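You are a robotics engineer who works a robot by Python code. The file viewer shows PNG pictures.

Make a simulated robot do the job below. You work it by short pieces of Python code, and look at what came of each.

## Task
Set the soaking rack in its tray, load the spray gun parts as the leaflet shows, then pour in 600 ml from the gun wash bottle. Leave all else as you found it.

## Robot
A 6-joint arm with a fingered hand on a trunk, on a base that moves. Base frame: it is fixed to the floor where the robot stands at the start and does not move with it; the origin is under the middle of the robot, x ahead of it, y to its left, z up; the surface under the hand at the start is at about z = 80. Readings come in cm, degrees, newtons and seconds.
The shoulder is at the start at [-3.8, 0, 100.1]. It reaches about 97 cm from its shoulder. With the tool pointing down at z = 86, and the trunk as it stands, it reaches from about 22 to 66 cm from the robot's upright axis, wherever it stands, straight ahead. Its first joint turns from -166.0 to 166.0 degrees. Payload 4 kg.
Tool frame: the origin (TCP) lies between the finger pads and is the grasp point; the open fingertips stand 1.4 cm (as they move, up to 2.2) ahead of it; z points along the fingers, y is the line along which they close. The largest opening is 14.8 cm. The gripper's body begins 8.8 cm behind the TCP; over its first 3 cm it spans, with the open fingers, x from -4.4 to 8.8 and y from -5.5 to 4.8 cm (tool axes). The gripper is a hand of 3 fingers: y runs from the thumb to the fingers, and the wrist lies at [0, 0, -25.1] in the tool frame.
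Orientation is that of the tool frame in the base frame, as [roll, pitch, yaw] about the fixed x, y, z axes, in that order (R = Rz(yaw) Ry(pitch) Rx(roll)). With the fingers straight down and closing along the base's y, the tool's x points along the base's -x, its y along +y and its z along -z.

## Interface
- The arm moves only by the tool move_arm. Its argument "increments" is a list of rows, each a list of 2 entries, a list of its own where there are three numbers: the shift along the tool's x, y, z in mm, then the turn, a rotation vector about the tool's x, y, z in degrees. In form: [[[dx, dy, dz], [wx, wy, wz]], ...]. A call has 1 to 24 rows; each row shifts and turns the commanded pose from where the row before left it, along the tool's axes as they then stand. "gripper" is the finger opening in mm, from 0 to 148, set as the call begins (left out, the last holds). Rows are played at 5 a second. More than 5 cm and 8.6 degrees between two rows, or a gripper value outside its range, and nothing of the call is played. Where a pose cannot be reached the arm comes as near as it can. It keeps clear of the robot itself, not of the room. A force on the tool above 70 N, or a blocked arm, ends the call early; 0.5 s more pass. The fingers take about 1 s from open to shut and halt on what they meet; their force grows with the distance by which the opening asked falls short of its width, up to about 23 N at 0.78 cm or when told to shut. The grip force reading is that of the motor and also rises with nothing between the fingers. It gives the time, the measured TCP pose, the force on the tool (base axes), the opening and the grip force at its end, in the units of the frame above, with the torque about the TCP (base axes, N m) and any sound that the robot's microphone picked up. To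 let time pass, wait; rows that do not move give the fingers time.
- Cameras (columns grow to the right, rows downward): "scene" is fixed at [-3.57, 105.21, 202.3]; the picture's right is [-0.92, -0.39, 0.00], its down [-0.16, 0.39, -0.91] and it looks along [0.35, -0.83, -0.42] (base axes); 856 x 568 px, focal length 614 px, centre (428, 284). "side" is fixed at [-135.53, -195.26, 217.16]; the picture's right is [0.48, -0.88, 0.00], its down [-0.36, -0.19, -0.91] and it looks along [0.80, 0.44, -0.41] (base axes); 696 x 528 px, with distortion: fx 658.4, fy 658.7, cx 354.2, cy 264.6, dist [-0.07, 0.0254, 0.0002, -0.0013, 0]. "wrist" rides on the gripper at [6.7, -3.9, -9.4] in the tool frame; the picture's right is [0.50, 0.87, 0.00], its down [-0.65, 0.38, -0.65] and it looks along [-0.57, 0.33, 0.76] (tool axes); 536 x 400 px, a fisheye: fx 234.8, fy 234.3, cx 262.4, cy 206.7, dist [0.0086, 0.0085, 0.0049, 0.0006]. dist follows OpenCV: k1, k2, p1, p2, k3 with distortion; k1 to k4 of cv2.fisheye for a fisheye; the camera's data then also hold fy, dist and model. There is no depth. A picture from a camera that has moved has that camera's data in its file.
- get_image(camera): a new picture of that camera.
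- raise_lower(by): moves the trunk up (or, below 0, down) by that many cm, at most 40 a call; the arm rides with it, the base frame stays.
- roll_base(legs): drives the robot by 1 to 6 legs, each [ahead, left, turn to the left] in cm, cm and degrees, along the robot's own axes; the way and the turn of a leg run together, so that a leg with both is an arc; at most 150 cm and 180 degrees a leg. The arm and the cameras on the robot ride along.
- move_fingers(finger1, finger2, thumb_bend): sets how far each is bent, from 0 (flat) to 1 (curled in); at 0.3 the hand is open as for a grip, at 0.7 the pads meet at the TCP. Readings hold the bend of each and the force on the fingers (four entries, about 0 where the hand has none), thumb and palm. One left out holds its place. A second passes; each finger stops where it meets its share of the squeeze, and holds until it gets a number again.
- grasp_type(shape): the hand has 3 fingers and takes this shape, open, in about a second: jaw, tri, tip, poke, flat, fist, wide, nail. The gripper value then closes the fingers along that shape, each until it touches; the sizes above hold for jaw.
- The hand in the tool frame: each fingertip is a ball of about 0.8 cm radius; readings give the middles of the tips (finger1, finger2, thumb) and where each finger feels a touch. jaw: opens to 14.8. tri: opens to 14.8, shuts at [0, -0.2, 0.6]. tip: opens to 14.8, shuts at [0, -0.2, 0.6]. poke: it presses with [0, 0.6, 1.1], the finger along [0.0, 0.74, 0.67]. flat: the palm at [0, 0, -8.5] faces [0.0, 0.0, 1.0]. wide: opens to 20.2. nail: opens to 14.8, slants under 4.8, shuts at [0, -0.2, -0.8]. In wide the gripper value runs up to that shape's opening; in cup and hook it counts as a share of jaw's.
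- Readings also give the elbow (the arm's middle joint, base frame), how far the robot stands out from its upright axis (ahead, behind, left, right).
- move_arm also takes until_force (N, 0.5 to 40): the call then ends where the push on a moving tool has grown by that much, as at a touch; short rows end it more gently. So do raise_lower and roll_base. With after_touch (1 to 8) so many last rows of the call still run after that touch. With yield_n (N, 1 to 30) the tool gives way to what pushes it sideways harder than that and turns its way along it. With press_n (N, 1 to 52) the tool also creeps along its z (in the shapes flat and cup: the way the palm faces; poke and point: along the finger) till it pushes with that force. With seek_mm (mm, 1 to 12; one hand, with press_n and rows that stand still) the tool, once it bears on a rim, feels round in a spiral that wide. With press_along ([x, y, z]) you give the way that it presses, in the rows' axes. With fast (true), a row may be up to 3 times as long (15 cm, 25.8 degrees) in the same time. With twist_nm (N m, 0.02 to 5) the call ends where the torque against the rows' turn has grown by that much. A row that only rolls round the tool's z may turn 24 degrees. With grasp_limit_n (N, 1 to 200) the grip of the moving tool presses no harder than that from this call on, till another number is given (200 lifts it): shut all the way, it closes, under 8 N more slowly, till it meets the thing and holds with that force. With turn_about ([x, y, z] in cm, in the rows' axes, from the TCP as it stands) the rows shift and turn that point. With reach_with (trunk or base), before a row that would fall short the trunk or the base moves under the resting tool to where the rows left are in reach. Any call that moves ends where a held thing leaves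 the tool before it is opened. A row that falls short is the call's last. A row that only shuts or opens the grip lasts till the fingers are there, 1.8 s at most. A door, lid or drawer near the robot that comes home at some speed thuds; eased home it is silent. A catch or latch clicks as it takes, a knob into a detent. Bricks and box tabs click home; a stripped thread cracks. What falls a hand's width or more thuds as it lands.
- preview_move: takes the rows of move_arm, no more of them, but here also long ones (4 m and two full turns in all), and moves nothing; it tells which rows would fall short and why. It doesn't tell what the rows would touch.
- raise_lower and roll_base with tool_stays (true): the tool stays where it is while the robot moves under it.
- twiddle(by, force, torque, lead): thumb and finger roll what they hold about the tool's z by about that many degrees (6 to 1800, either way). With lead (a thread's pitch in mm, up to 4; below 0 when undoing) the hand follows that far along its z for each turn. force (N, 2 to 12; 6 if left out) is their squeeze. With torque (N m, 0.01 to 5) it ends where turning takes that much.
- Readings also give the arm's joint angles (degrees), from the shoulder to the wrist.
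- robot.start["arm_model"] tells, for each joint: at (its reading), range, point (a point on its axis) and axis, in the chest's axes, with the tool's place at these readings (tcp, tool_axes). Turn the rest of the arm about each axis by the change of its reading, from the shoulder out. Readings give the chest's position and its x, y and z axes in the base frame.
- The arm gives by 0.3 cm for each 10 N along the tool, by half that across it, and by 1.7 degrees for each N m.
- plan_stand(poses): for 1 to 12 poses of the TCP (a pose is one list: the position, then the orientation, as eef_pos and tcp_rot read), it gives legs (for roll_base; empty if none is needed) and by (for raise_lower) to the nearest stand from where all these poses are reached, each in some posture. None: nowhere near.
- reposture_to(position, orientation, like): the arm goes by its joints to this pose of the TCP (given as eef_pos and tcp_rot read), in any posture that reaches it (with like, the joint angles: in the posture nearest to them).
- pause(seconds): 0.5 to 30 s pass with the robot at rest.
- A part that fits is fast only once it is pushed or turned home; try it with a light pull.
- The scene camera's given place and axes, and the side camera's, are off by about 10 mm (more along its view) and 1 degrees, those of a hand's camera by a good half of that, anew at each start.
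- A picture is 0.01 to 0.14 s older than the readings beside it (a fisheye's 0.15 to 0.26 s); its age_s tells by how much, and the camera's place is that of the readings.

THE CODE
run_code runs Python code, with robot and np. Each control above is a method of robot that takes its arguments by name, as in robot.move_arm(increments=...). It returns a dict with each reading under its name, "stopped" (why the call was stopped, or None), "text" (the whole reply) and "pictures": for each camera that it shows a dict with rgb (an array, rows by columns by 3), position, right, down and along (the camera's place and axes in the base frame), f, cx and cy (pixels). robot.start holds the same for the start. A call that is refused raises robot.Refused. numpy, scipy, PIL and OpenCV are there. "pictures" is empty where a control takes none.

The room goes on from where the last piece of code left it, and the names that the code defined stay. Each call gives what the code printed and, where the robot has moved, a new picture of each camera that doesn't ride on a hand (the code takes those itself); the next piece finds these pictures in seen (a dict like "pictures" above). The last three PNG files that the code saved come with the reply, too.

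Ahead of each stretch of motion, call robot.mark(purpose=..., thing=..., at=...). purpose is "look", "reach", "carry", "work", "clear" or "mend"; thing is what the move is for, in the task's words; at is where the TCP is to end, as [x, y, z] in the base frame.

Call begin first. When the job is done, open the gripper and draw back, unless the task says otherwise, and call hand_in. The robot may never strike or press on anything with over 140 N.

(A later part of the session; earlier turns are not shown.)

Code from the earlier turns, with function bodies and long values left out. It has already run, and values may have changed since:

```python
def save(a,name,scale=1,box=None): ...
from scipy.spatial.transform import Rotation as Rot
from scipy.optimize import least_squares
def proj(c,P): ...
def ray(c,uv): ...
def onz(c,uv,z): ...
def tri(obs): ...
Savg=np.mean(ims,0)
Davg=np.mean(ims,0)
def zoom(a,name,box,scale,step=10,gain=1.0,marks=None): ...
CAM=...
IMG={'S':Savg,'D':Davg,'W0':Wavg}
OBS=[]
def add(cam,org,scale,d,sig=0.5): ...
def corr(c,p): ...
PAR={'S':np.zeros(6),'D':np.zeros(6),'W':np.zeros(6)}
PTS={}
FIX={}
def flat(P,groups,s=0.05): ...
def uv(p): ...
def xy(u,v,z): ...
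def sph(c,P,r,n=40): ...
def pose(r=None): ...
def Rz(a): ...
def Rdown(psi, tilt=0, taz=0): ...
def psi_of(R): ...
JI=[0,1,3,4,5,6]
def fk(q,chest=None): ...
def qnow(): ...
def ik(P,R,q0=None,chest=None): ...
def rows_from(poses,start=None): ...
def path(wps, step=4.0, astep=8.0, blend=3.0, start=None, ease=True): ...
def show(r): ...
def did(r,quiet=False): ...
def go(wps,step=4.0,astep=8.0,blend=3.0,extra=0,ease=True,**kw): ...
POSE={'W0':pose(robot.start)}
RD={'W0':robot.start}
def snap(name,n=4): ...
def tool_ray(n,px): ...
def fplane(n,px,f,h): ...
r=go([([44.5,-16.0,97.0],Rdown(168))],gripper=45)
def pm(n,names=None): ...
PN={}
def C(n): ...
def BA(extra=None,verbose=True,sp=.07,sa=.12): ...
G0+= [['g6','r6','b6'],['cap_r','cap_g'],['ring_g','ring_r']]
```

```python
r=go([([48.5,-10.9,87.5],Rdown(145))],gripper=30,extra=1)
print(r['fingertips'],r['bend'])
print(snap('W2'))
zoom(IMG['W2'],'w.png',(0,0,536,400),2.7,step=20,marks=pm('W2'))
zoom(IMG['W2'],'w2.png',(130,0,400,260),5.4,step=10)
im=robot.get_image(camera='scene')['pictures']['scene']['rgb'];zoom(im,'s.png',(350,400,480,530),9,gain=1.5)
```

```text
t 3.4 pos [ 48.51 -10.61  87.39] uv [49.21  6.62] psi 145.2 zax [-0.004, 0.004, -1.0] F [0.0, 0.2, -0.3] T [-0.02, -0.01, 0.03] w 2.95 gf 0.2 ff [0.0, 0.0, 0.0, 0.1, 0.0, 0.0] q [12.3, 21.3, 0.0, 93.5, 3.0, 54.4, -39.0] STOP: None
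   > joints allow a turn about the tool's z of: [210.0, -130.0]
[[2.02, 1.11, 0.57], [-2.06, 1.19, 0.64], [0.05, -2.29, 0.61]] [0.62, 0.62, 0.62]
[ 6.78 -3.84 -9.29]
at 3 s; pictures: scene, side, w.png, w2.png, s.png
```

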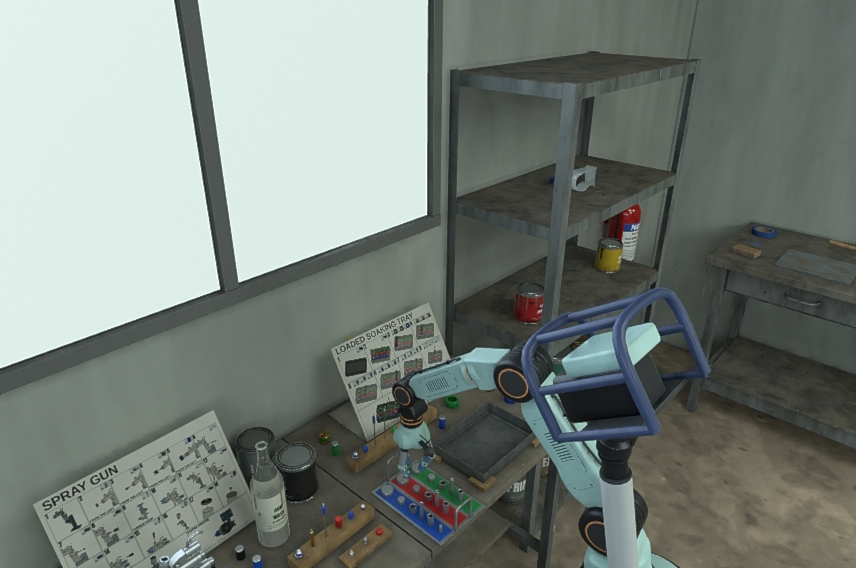

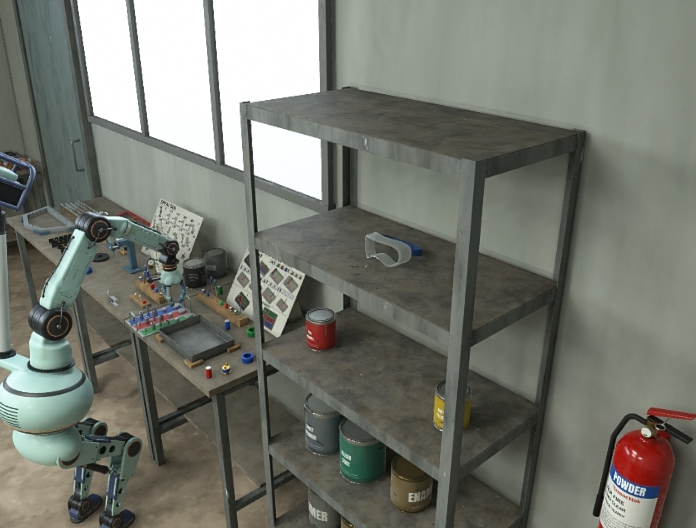

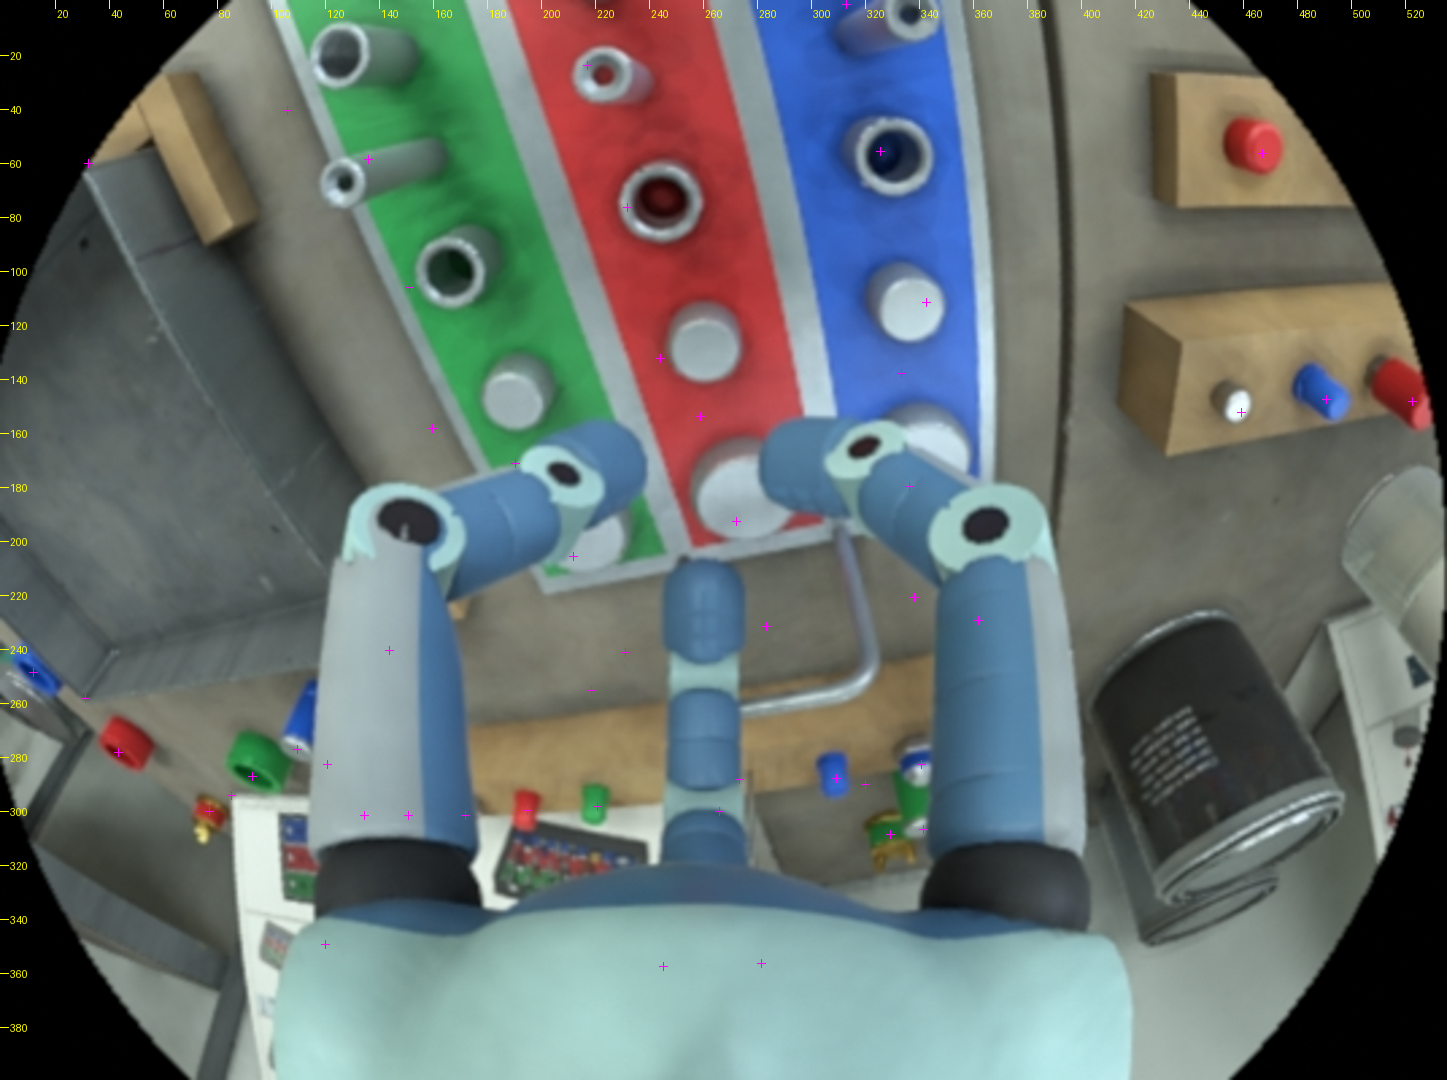

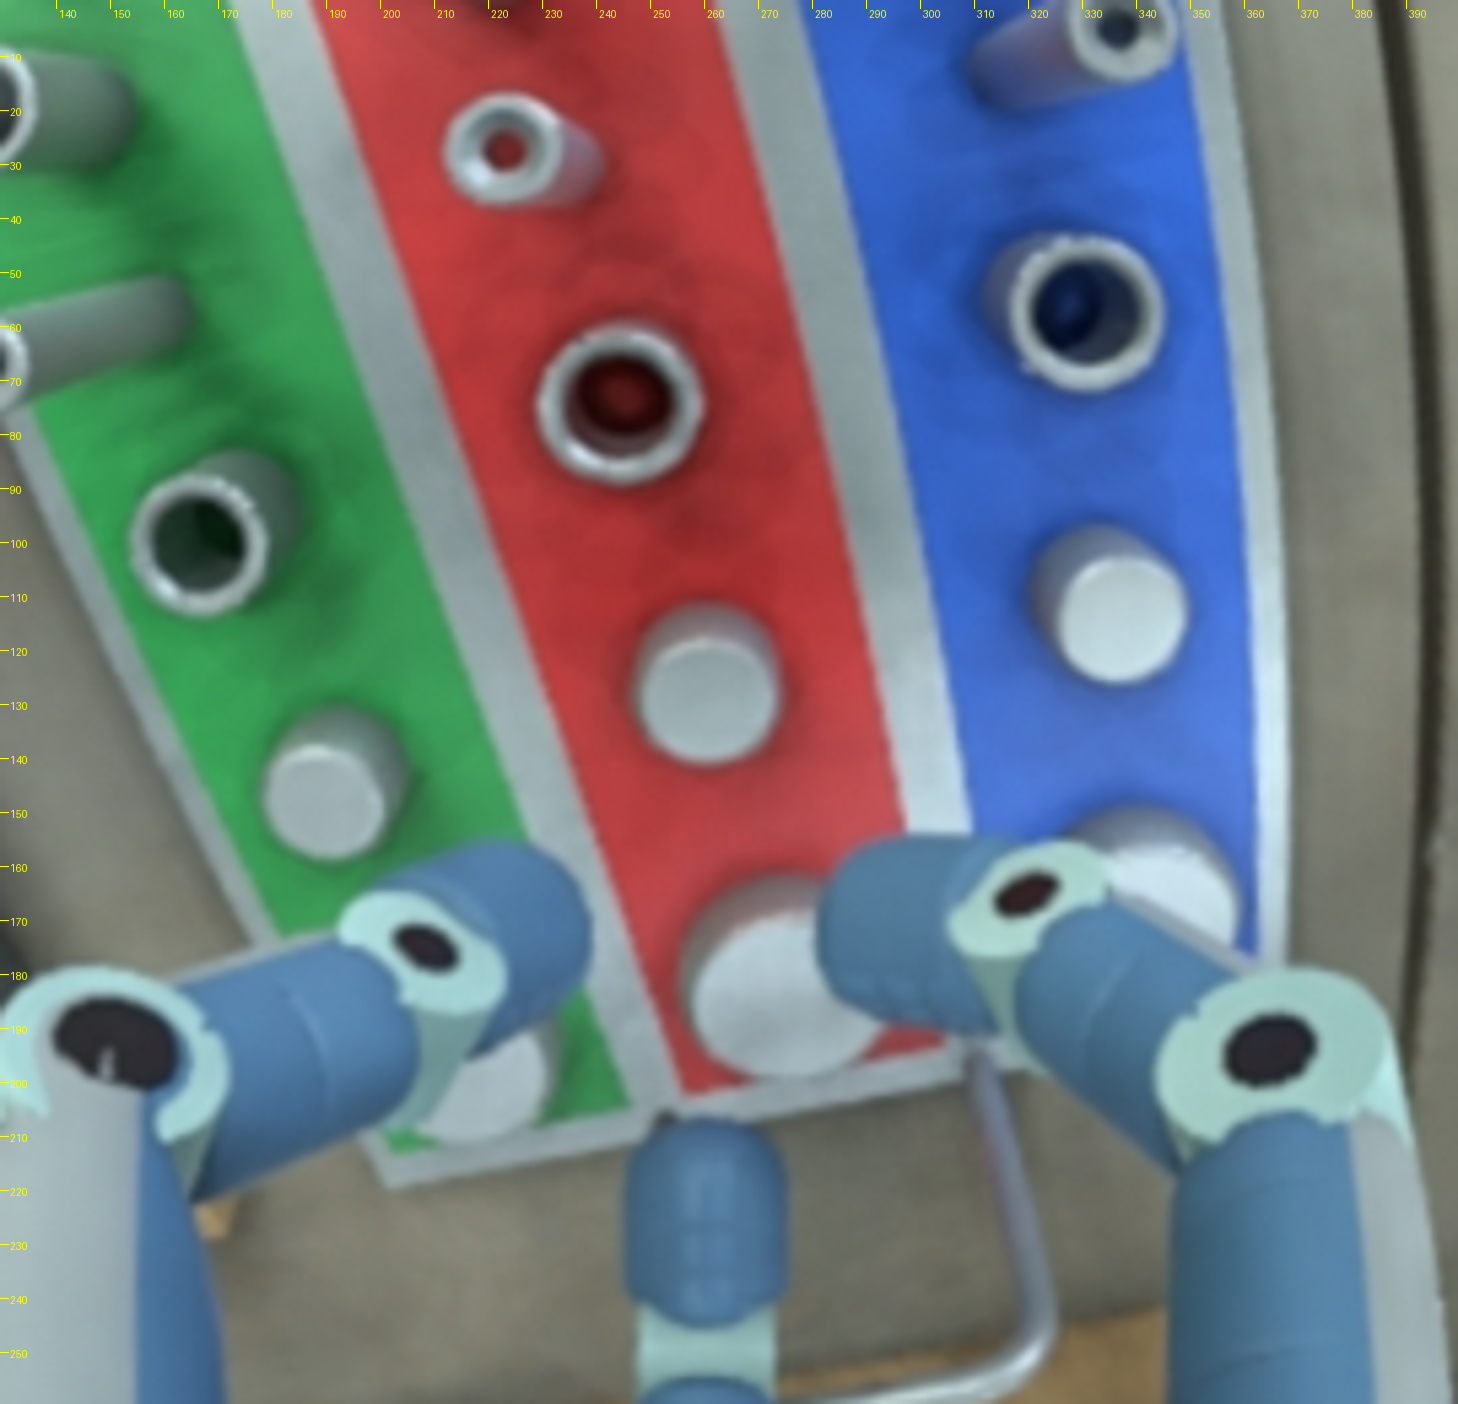

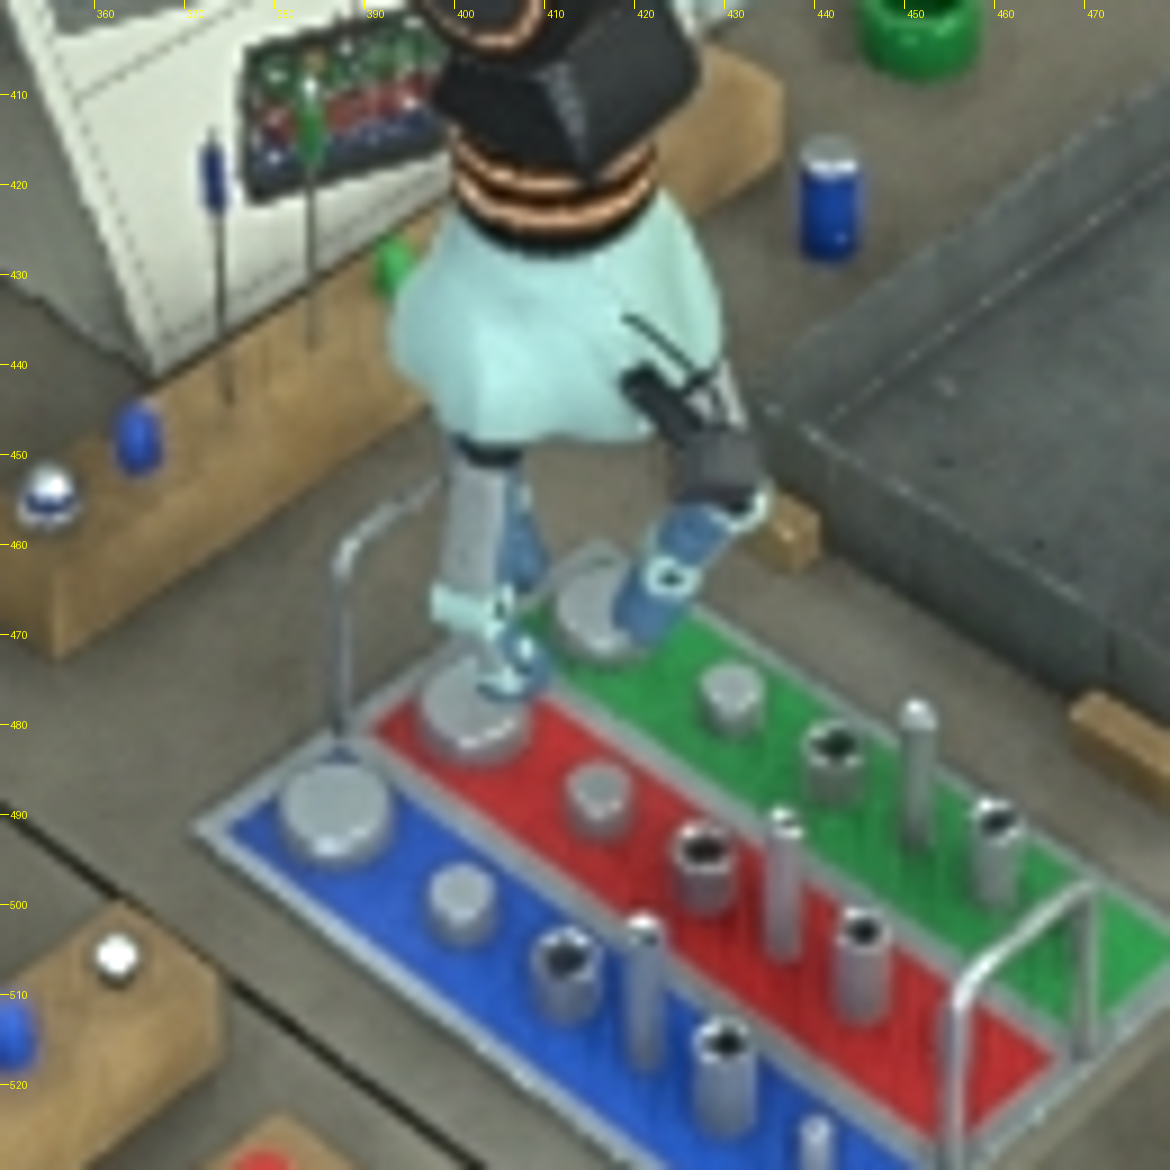

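```python
def fixed(name,cam,n=4):
    CAM[name]=CAM[name[0]];IMG[name]=np.mean([robot.get_image(camera=cam)['pictures'][cam]['rgb'].astype(float) for i in range(n)],0)
fixed('S2','scene');fixed('D2','side')
add('W2',(130,0),5.4,dict(nr4=(503,150),nb4=(1122,30),nr3=(620,405),nb3=(1087,313),ng3=(199,545),nr2=(708,700),nb2=(1123,619),ng2=(325,801),nrc_gf=(385,1189)),0.35)
add('W2',(0,0),2.7,dict(ng4=(343,182),ng5=(340,55)),0.5)
add('S2',(350,400),9,dict(nb1=(336,806),nb2=(462,892),nr2=(598,793),ng2=(732,688),nb3=(565,957),nr3=(704,851),ng3=(834,746),nb4=(644,929),nr4=(785,823),ng4=(918,713),ng5=(996,820),nrc_gf=(603,538)))
zoom(IMG['W2'],'w.png',(0,200,270,330),5.4)
zoom(IMG['W2'],'w2.png',(270,0,536,330),4.4)
d=np.abs(IMG['S2']-Savg).max(2);zoom(np.stack([d*3]*3,-1),'s.png',(200,280,600,568),3.3,step=20)
```

```text
at 3 s; pictures: w.png, w2.png, s.png
```

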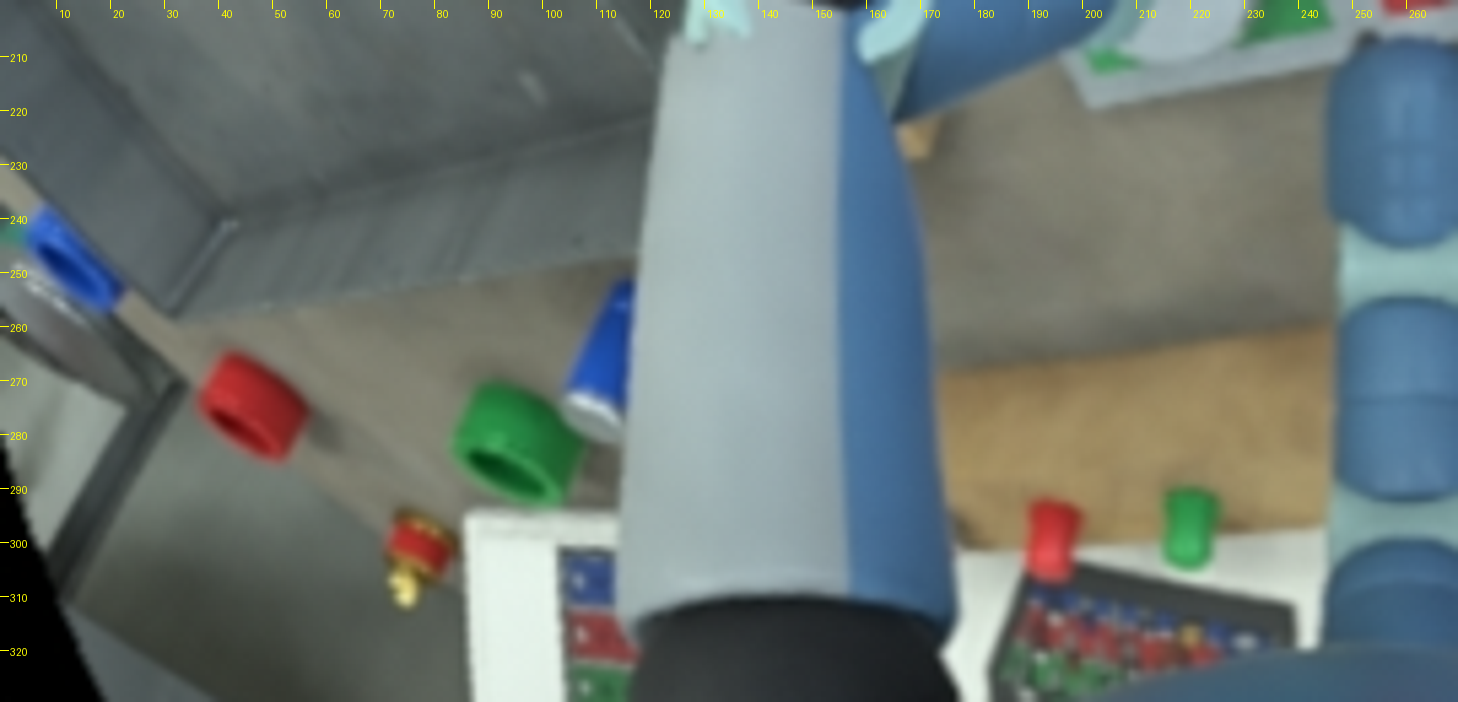

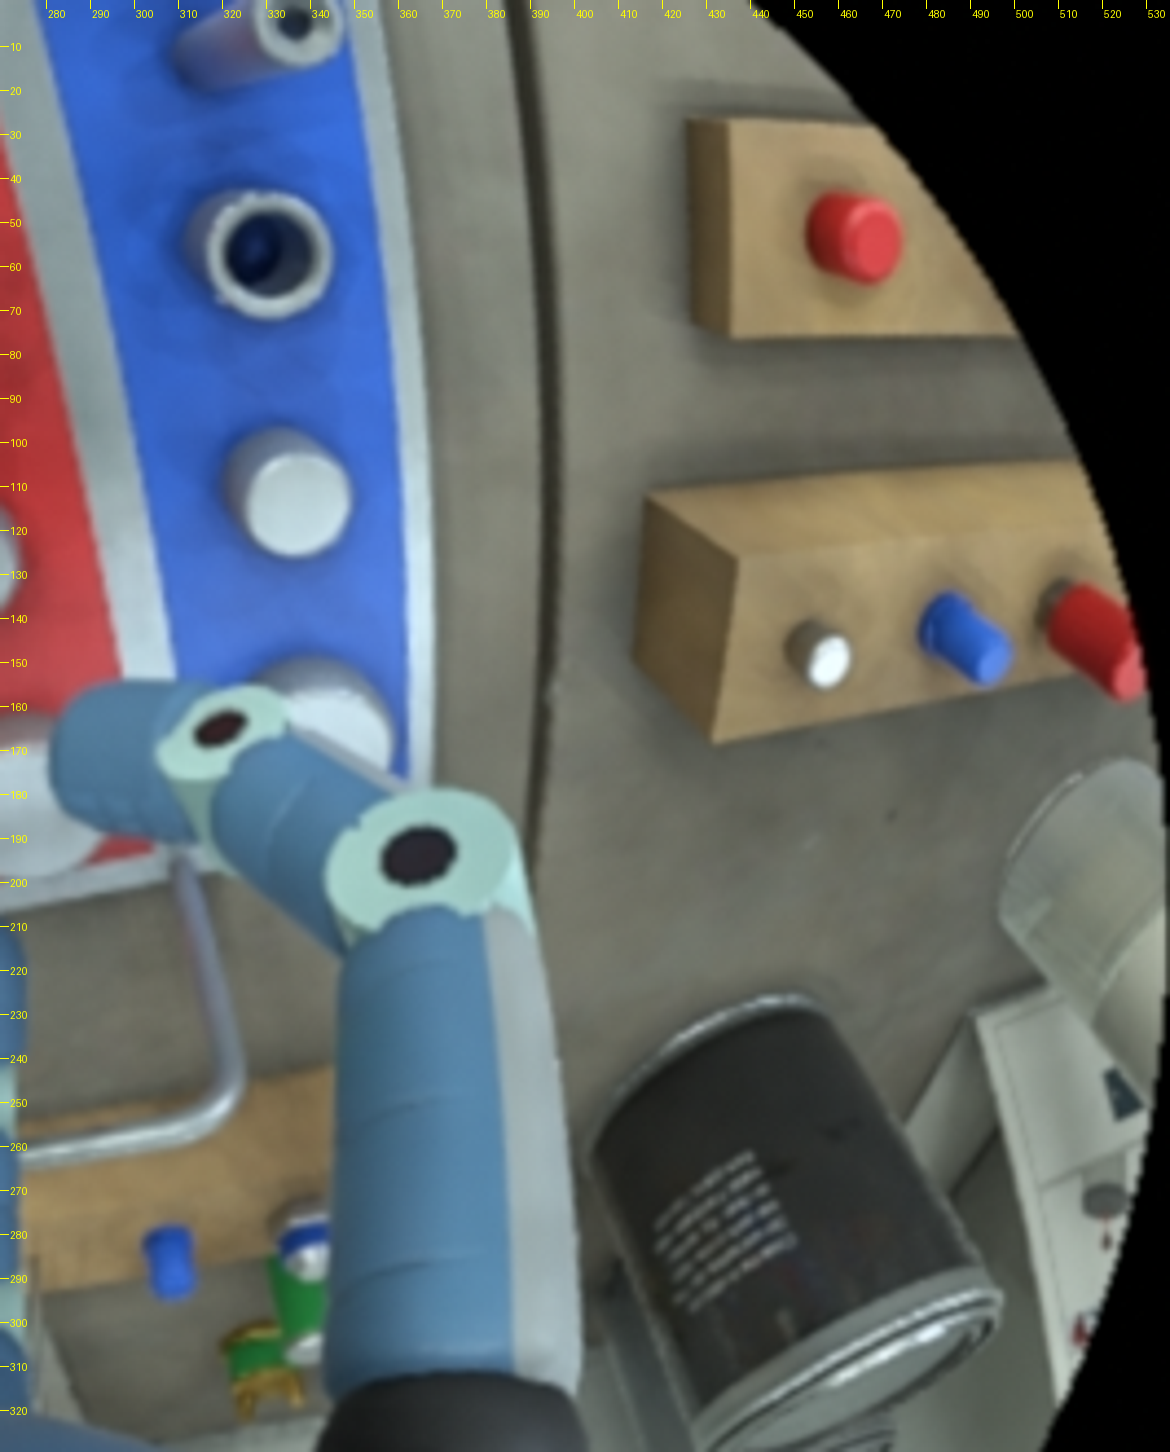

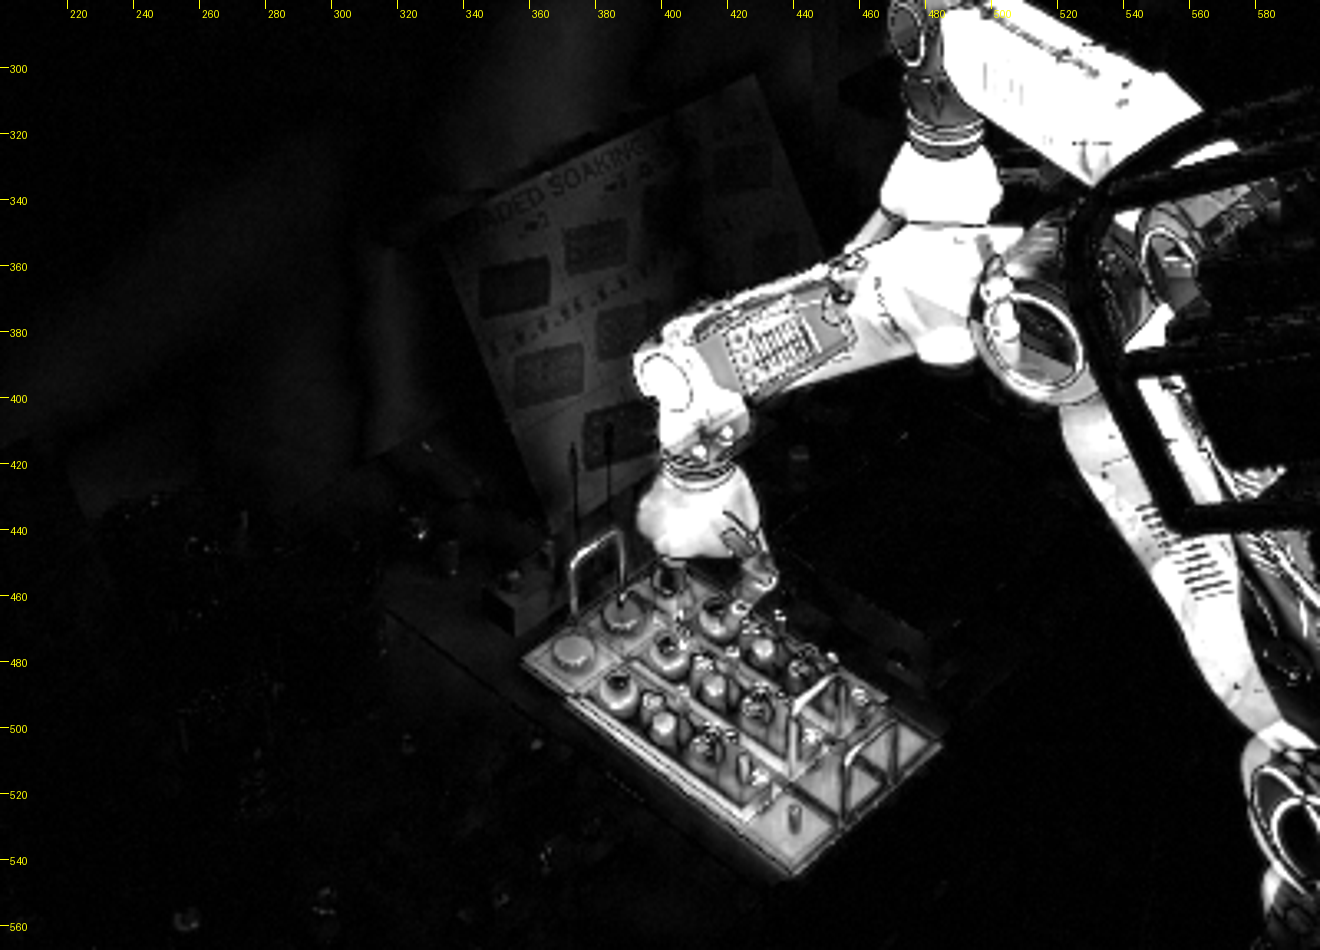

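```python
add('W2',(0,200),5.4,dict(t_pm=(172,322),lf_br=(464,511),ring_b=(70,264),ring_r=(241,423),ring_g=(505,471),cap_r=(420,548),valve_r=(1053,540),valve_g=(1190,529)),.6)
add('W2',(270,0),4.4,dict(o_red=(858,238),o_blue=(965,640),o_sil=(826,661),valve_b=(170,1263),o_red2=(1101,640)),.6)
add('W2',(0,0),2.7,dict(t_mp=(84,172)),.8)
def same(P,pre,s=.04):
    ns=[n for n in P if n.startswith(pre) and n[len(pre):] in P and n[len(pre):][0] in 'rgb' and n[len(pre):][1] in '123456c']
    A=np.array([P[n[len(pre):]] for n in ns]);B=np.array([P[n] for n in ns])
    a=A-A.mean(0);b=B-B.mean(0);t=np.arctan2((a[:,0]*b[:,1]-a[:,1]*b[:,0]).sum(),(a[:,:2]*b[:,:2]).sum())
    e=b-a@Rz(np.degrees(t)).T;e[:,2]=B[:,2]-A[:,2]
    return list(e.ravel()/s)
EX=lambda P,w:flat(P,G0)+same(P,'n')
BA(EX,verbose=['r3','nr3','nr4','nr2','nb3','ng3','rc_gf','rc_bf','rc_bn','rc_gn','t_pp','t_pm','t_mm','t_mp'],sa=.2)
print(fplane('W2',(208.4,174.9),'t',1.0),fplane('W2',(150.8,192.7),'t',1.0),fplane('W2',(319.6,165),'1',1.0),fplane('W2',(364.7,194),'1',1.0))
print(fplane('W2',(222,172),'t',0),fplane('W2',(297,170),'1',0))
for n in ('W0','W1','W2'):
    q=np.array(RD[n]['joint angles'])[JI];p,R,_=fk(q);print(p-POSE[n][0],R.T@(CAM[n]['position']-p),np.degrees(Rot.from_matrix(R.T@POSE[n][1]).as_rotvec()))
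```

```text
{'S': array([-0.33,  0.26,  0.33, -0.7 ,  0.57,  0.03]), 'D': array([ 0.23, -0.05,  0.16, -0.78,  0.63,  0.5 ]), 'W': array([-0.13, -0.28, -0.75, -0.09,  0.45,  0.01])} sdW [0.15 0.3  0.36 0.17 0.18 0.2 ]
D rms 0.36 None [('t_mp', [-0.1, -1.6])]
S rms 0.27 None []
S2 rms 0.49 None []
W0 rms 0.22 [ 0.01  0.01 -0.01 -0.09 -0.09  0.19] []
W1 rms 0.2 [-0.06 -0.02  0.06  0.16  0.24 -0.45] []
W2 rms 0.25 [ 0.04 -0.   -0.05 -0.08 -0.02  0.14] []
rc_gf [ 57.48 -23.47  79.45] [62.04 -2.4 ] [0.19 0.14 0.46]
rc_bf [63.43 -7.01 79.46] [62.   15.11] [0.21 0.18 0.47]
rc_bn [39.47  1.71 79.44] [36.5 15.1] [0.19 0.2  0.46]
rc_gn [ 33.49 -14.87  79.44] [36.55 -2.52] [0.18 0.16 0.46]
r3 [ 48.31 -10.88  81.09] [49.12  6.3 ] [0.17 0.16 0.46]
t_pp [ 48.32 -24.77  83.25] [53.87 -6.75] [0.18 0.15 0.45]
t_pm [ 39.15 -49.59  83.27] [ 53.75 -33.21] [0.19 0.16 0.45]
t_mm [ 21.65 -43.29  83.26] [ 35.15 -33.28] [0.24 0.25 0.45]
t_mp [ 30.84 -18.35  83.26] [35.26 -6.7 ] [0.19 0.16 0.45]
nr4 [39.9  -6.96 84.3 ] [39.87  7.11] [0.17 0.17 0.46]
nr3 [42.89 -8.06 81.08] [43.06  7.1 ] [0.17 0.16 0.46]
nb3 [44.95 -2.62 81.09] [43.13 12.91] [0.17 0.18 0.46]
ng3 [ 40.85 -13.5   81.08] [43.01  1.28] [0.17 0.16 0.46]
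nr2 [46.97 -9.6  80.56] [47.42  7.05] [0.17 0.16 0.47]
[ 3.45 -0.63] [ 5.39 -3.21] [ 3.84 -0.05] [ 5.09 -3.13]
[2.62 1.61] [2.42 1.97]
[-0.01  0.08 -0.13] [ 6.82 -3.9  -9.35] [0.01 0.01 0.14]
[ 0.18  0.13 -0.08] [ 6.76 -3.96 -9.51] [0.1  0.03 0.04]
[ 0.07  0.01 -0.05] [ 6.77 -3.91 -9.35] [-0.05  0.13 -0.02]
at 3 s; pictures: none, as the robot has not moved
```

```python
from scipy.ndimage import map_coordinates, gaussian_filter
def samp(img,pts):
    pts=np.asarray(pts);return np.stack([map_coordinates(img[...,k],[pts[...,1],pts[...,0]],order=3,mode='nearest',prefilter=False) for k in range(3)],-1)
def edges(img,pts,nrm,rng=2.5,w=None):
    t=np.arange(-rng-1,rng+1.01,.1)
    S=samp(img,pts[:,None,:]+t[None,:,None]*nrm[:,None,:])
    G=S[:,10:]-S[:,:-10];tt=(t[10:]+t[:-10])/2
    g=np.linalg.norm(G,axis=2) if w is None else G@np.asarray(w,float)
    g=g*np.exp(-.5*(tt/(rng*1.6))**2)
    i=g.argmax(1);return pts+tt[i][:,None]*nrm,g.max(1)
def ball(n,c0,r0,a0,a1):
    c=np.array(c0,float);a=np.radians(np.arange(a0,a1+1,6));N=np.stack([np.cos(a),np.sin(a)],1)
    E,g=edges(IMG[n],c+r0*N,N,3)
    cam=dict(CAM[n]);cam.update(position=np.zeros(3),right=np.eye(3)[0],down=np.eye(3)[1],along=np.eye(3)[2])
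    D=np.array([ray(cam,e) for e in E])
    s=least_squares(lambda x:(np.arccos(D@ray(cam,x[:2]))-x[2]/235)*235,[c[0],c[1],r0],loss='soft_l1',f_scale=.3)
    return s.x,np.abs(s.fun).mean(),E
BL={}
for n,f,c0,r0,a0,a1 in [('W0','t',(128.5,134),18.5,-150,10),('W0','1',(392,133),18,-195,-30),('W0','2',(261,271),12.3,-170,-10),('W1','t',(194,159),17,-120,50),('W1','1',(316.3,163.2),17.3,-250,-95),('W1','2',(260,232.5),14,-170,-10),('W2','t',(222,172),16.7,-110,50),('W2','1',(297,170),16.6,-240,-95),('W2','2',(260,221.5),15,-170,-10)]:
    x,e,E=ball(n,c0,r0,a0,a1);BL[n,f]=x;print(n,f,x,round(e,2))
AZ={'t':270,'1':30,'2':150};FI={'1':0,'2':1,'t':2}
def er(f): return np.array([np.cos(np.radians(AZ[f])),np.sin(np.radians(AZ[f])),0])
CT=dict(CAM['W0']);CT.update(position=np.array([6.76,-3.9,-9.37]),right=np.array([.5,.8660,0]),down=np.array([-.6554,.3784,-.6537]),along=np.array([-.5661,.3268,.7568]))
def CTc(w=None): return corr(CT,PAR['W'] if w is None else w)
def ff(x):
    c=CTc(np.r_[x[:3],PAR['W'][3:]]);res=[]
    for i,n in enumerate(['W0','W1','W2']):
        for f in 't12':
            rr=np.hypot(*RD[n]['fingertips'][FI[f]][:2])
            P=er(f)*(rr+x[4+i])+[0,0,.6+x[7+i]]
            res+=list(proj(c,P)[0]-BL[n,f][:2]);res.append(x[3]/np.linalg.norm(P-c['position'])*235-BL[n,f][2])
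    return np.r_[res,x[4:7]/.5,x[7:10]/.3]
s=least_squares(ff,np.r_[PAR['W'][:3],.95,np.zeros(6)]);print(s.x,s.fun.round(1));print(CTc(np.r_[s.x[:3],PAR['W'][3:]])['position'],CTc()['position'])
```

```text
W0 t [128.51 134.21  17.65] 0.15
W0 1 [391.5  133.16  17.27] 0.07
W0 2 [260.67 270.76  12.07] 0.16
W1 t [192.77 160.53  17.99] 0.13
W1 1 [317.04 163.5   18.34] 0.32
W1 2 [259.87 233.77  15.35] 0.27
W2 t [221.21 172.97  18.15] 0.19
W2 1 [298.65 172.18  18.44] 0.18
W2 2 [260.14 221.2   15.77] 0.61
[ 0.06  0.25 -0.25  0.96 -0.53  0.46  0.05 -0.1   0.04  0.06] [-0.7 -0.8 -0.  -0.7  0.5  0.5 -0.9  0.1  0.2  1.6  0.4  0.3  1.8 -0.1  0.  -0.3 -0.2 -0.6 -0.3 -0.4  0.  -0.6  0.3 -0.3 -0.6  0.3 -0.2 -1.1  0.9  0.1 -0.3
  0.1  0.2]
[ 6.77 -3.84 -9.72] [ 7.3  -4.36 -9.76]
at 3 s; pictures: none, as the robot has not moved
```

```python
add('S',(400,350),9,dict(ft1=(948,334),ft2=(477,222)),.4)
add('D',(130,220),10,dict(ftt=(644,566),ft1=(266,571),ft2=(520,430)),.4)
for f in 't12': add('W0',(0,0),1,{'ft'+f:BL['W0',f][:2]+.5},.3)
def fing(P,w):
    p,R=POSE['W0'];Q=np.array([R.T@(P['ft'+f]-p) for f in 't12']);rr=np.mean([Q[i]@er(f) for i,f in enumerate('t12')])
    return list(((Q-np.array([er(f)*rr+[0,0,.6] for f in 't12']))/.08).ravel())
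EX=lambda P,w:flat(P,G0)+same(P,'n')+fing(P,w)
BA(EX,verbose=['r3','nr3','nr4','nr2','nb3','ng3','rc_gf','rc_bf','rc_bn','rc_gn','t_pp','t_pm','t_mm','t_mp'],sa=.2)
p,R=POSE['W0'];print([R.T@(PTS['ft'+f]-p) for f in 't12'],CTc()['position'])
print(robot.get_image(camera='wrist')['text'])
im=robot.get_image(camera='wrist')['pictures']['wrist']['rgb'];zoom(im,'w.png',(130,100,400,260),5.4)
zoom(Savg,'s.png',(440,320,520,400),14,gain=1.5,marks=proj(C('S'),[PTS['ft'+f] for f in 't12']))
zoom(Davg,'d.png',(145,230,205,290),18,gain=1.2,marks=proj(C('D'),[PTS['ft'+f] for f in 't12']))
```

```text
{'S': array([-0.43, -0.54, -0.17, -0.69,  0.58, -0.  ]), 'D': array([ 0.29,  0.16,  0.46, -0.57,  0.58,  0.41]), 'W': array([-0.07,  0.3 , -1.36, -0.09,  0.39, -0.02])} sdW [0.08 0.07 0.1  0.16 0.16 0.18]
D rms 0.36 None [('t_mp', [-0.3, -1.8])]
S rms 0.27 None []
S2 rms 0.5 None []
W0 rms 0.22 [ 0.04  0.03 -0.02 -0.06 -0.14  0.17] []
W1 rms 0.2 [-0.07 -0.02  0.06  0.13  0.26 -0.45] []
W2 rms 0.25 [ 0.03 -0.   -0.06 -0.09 -0.    0.14] []
rc_gf [ 57.53 -23.47  80.29] [62.09 -2.38] [0.13 0.1  0.13]
rc_bf [63.48 -7.01 80.3 ] [62.05 15.13] [0.17 0.12 0.13]
rc_bn [39.51  1.7  80.27] [36.55 15.12] [0.11 0.13 0.13]
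rc_gn [ 33.53 -14.86  80.28] [36.59 -2.49] [0.1  0.09 0.13]
r3 [ 48.36 -10.87  81.93] [49.16  6.32] [0.11 0.09 0.13]
t_pp [ 48.36 -24.76  84.1 ] [53.91 -6.73] [0.13 0.11 0.12]
t_pm [ 39.19 -49.61  84.11] [ 53.8  -33.22] [0.12 0.13 0.12]
t_mm [ 21.68 -43.4   84.1 ] [ 35.22 -33.37] [0.17 0.21 0.12]
t_mp [ 30.89 -18.35  84.11] [35.3  -6.68] [0.1  0.1  0.12]
nr4 [39.95 -6.95 85.15] [39.92  7.13] [0.09 0.09 0.12]
nr3 [42.94 -8.06 81.92] [43.11  7.12] [0.1  0.09 0.14]
nb3 [45.   -2.62 81.94] [43.18 12.93] [0.1  0.11 0.14]
ng3 [ 40.9  -13.5   81.93] [43.05  1.3 ] [0.09 0.09 0.13]
nr2 [47.02 -9.6  81.41] [47.46  7.06] [0.1  0.09 0.14]
[array([-0.  , -8.36,  0.58]), array([7.23, 4.17, 0.64]), array([-7.24,  4.17,  0.61])] [  7.3  -4.3 -10.6]
taken
at 3 s; pictures: w.png, s.png, d.png
```

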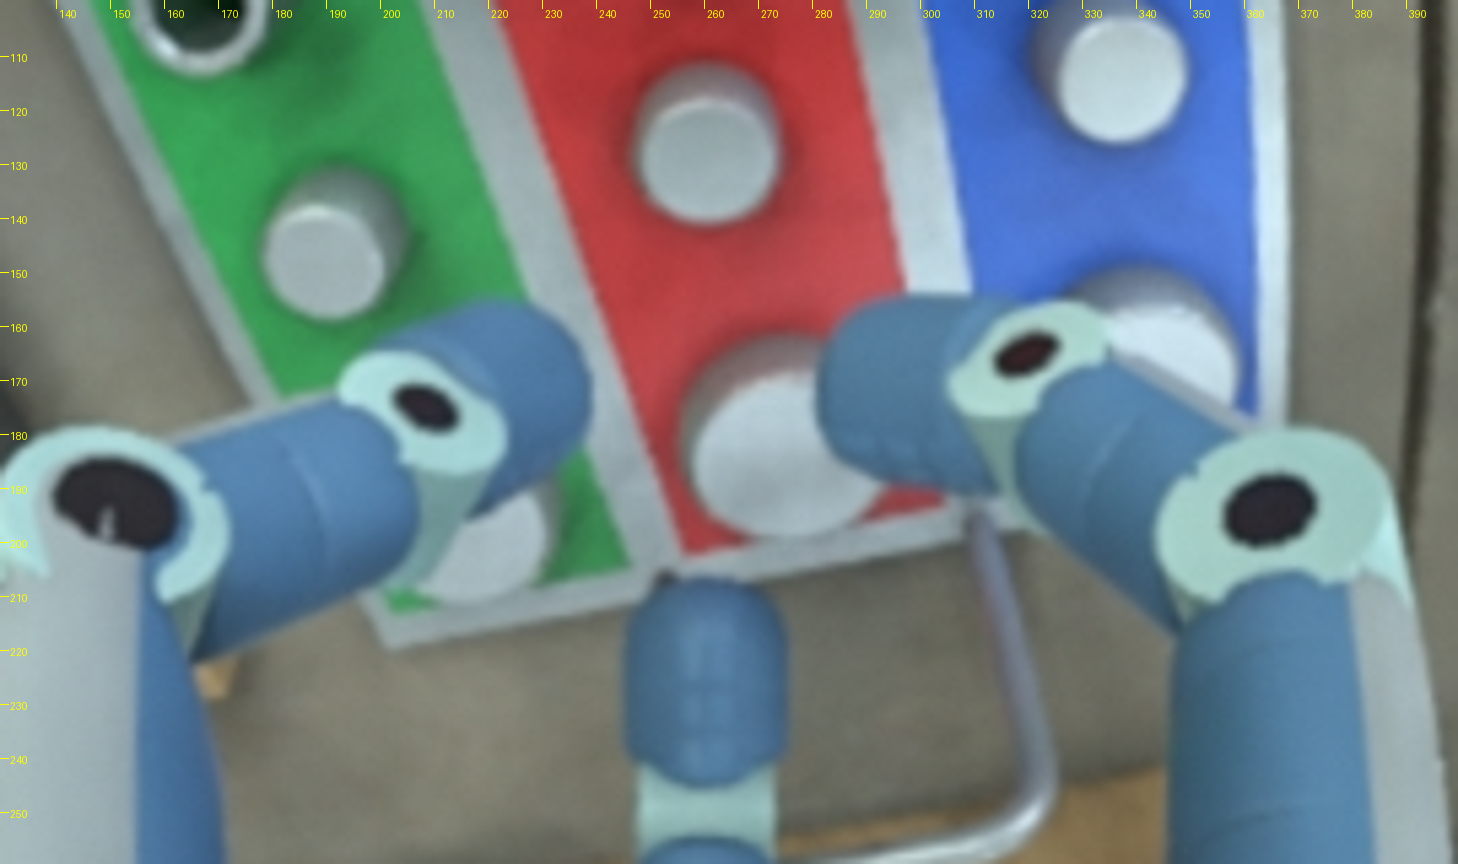

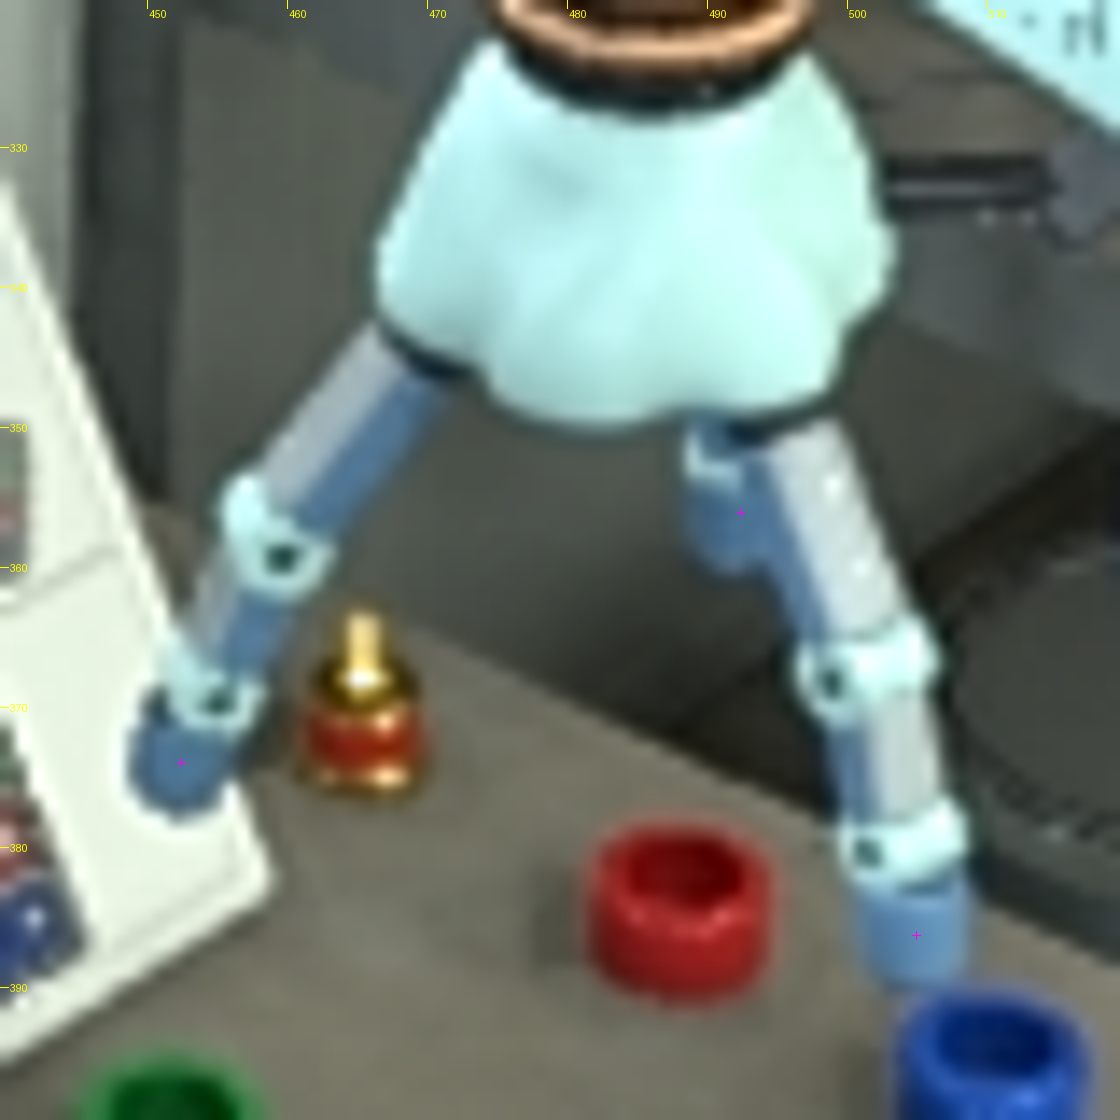

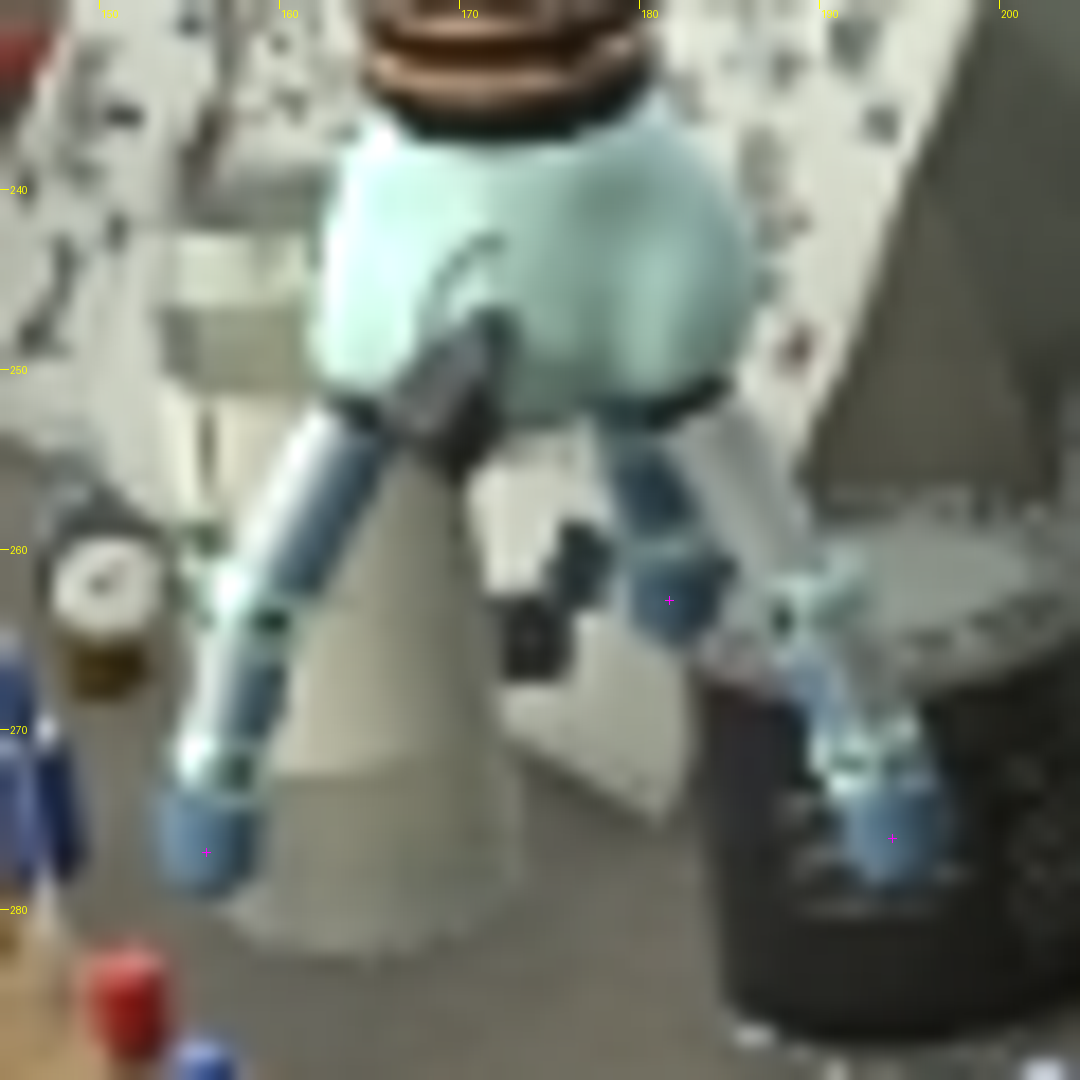

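```python
robot.mark(purpose='reach',thing='soaking rack',at=[42.94,-8.06,81.9])
r=go([([42.94,-8.06,87.3],Rdown(145)),([42.94,-8.06,83.6],None)],blend=1.5,step=3,extra=1,until_force=8)
print(snap('W3'))
NN=[n for n in PTS if n[0]=='n' and n[1] in 'rgb']
p,R=pose()
zoom(IMG['W3'],'w.png',(0,0,536,400),2.7,step=20,marks=pm('W3',NN+['t_pp','t_pm','t_mp','valve_r','valve_g']))
zoom(IMG['W3'],'w2.png',(150,20,370,240),6.5,marks=np.r_[pm('W3',NN),proj(CTc(),[[0,0,z] for z in (0,1,2,3)])])
print(fplane('W0',(122.4,140.5),'t',1.15),fplane('W0',(113.2,189.5),'t',1.15),fplane('W0',(396.1,140),'1',1.15),fplane('W0',(407.4,190.5),'1',1.15),fplane('W0',(146,335),'t',0),fplane('W0',(373,335),'1',0))
print(fplane('W2',(208.4,174.9),'t',1.15),fplane('W2',(150.8,192.7),'t',1.15),fplane('W2',(319.6,165),'1',1.15),fplane('W2',(364.7,194),'1',1.15),fplane('W2',BL['W2','t'],'t',0),fplane('W2',BL['W2','1'],'1',0))
print(fplane('W1',(179.6,164.6),'t',1.15),fplane('W1',(123,189.6),'t',1.15),fplane('W1',(339,158.2),'1',1.15),fplane('W1',(382.6,191.2),'1',1.15),fplane('W1',BL['W1','t'],'t',0),fplane('W1',BL['W1','1'],'1',0))
```

```text
t 7.4 pos [42.8  -8.12 83.72] uv [43.    7.01] psi 145.1 zax [-0.003, 0.002, -1.0] F [-0.3, 0.7, -0.5] T [0.02, 0.01, 0.01] w 2.95 gf 0.1 ff [0.1, 0.1, 0.0, 0.0, 0.0, 0.0] q [10.5, 16.8, 0.0, 108.8, 3.1, 43.6, -37.7] STOP: None
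   > joints allow a turn about the tool's z of: [210.0, -130.0]
[ 6.82 -3.92 -9.47]
[ 7.69 -1.8 ] [ 6.56 -4.71] [ 7.61 -1.76] [ 6.53 -4.79] [ 3.86 -8.66] [ 3.81 -8.66]
[ 3.42 -1.7 ] [ 5.31 -4.21] [ 3.86 -1.18] [ 5.08 -4.17] [2.61 0.62] [2.51 0.77]
[ 4.75 -2.1 ] [ 6.15 -4.82] [ 4.77 -1.42] [ 5.64 -4.47] [4.31 0.38] [3.64 0.71]
at 7 s; pictures: scene, side, w.png, w2.png
```

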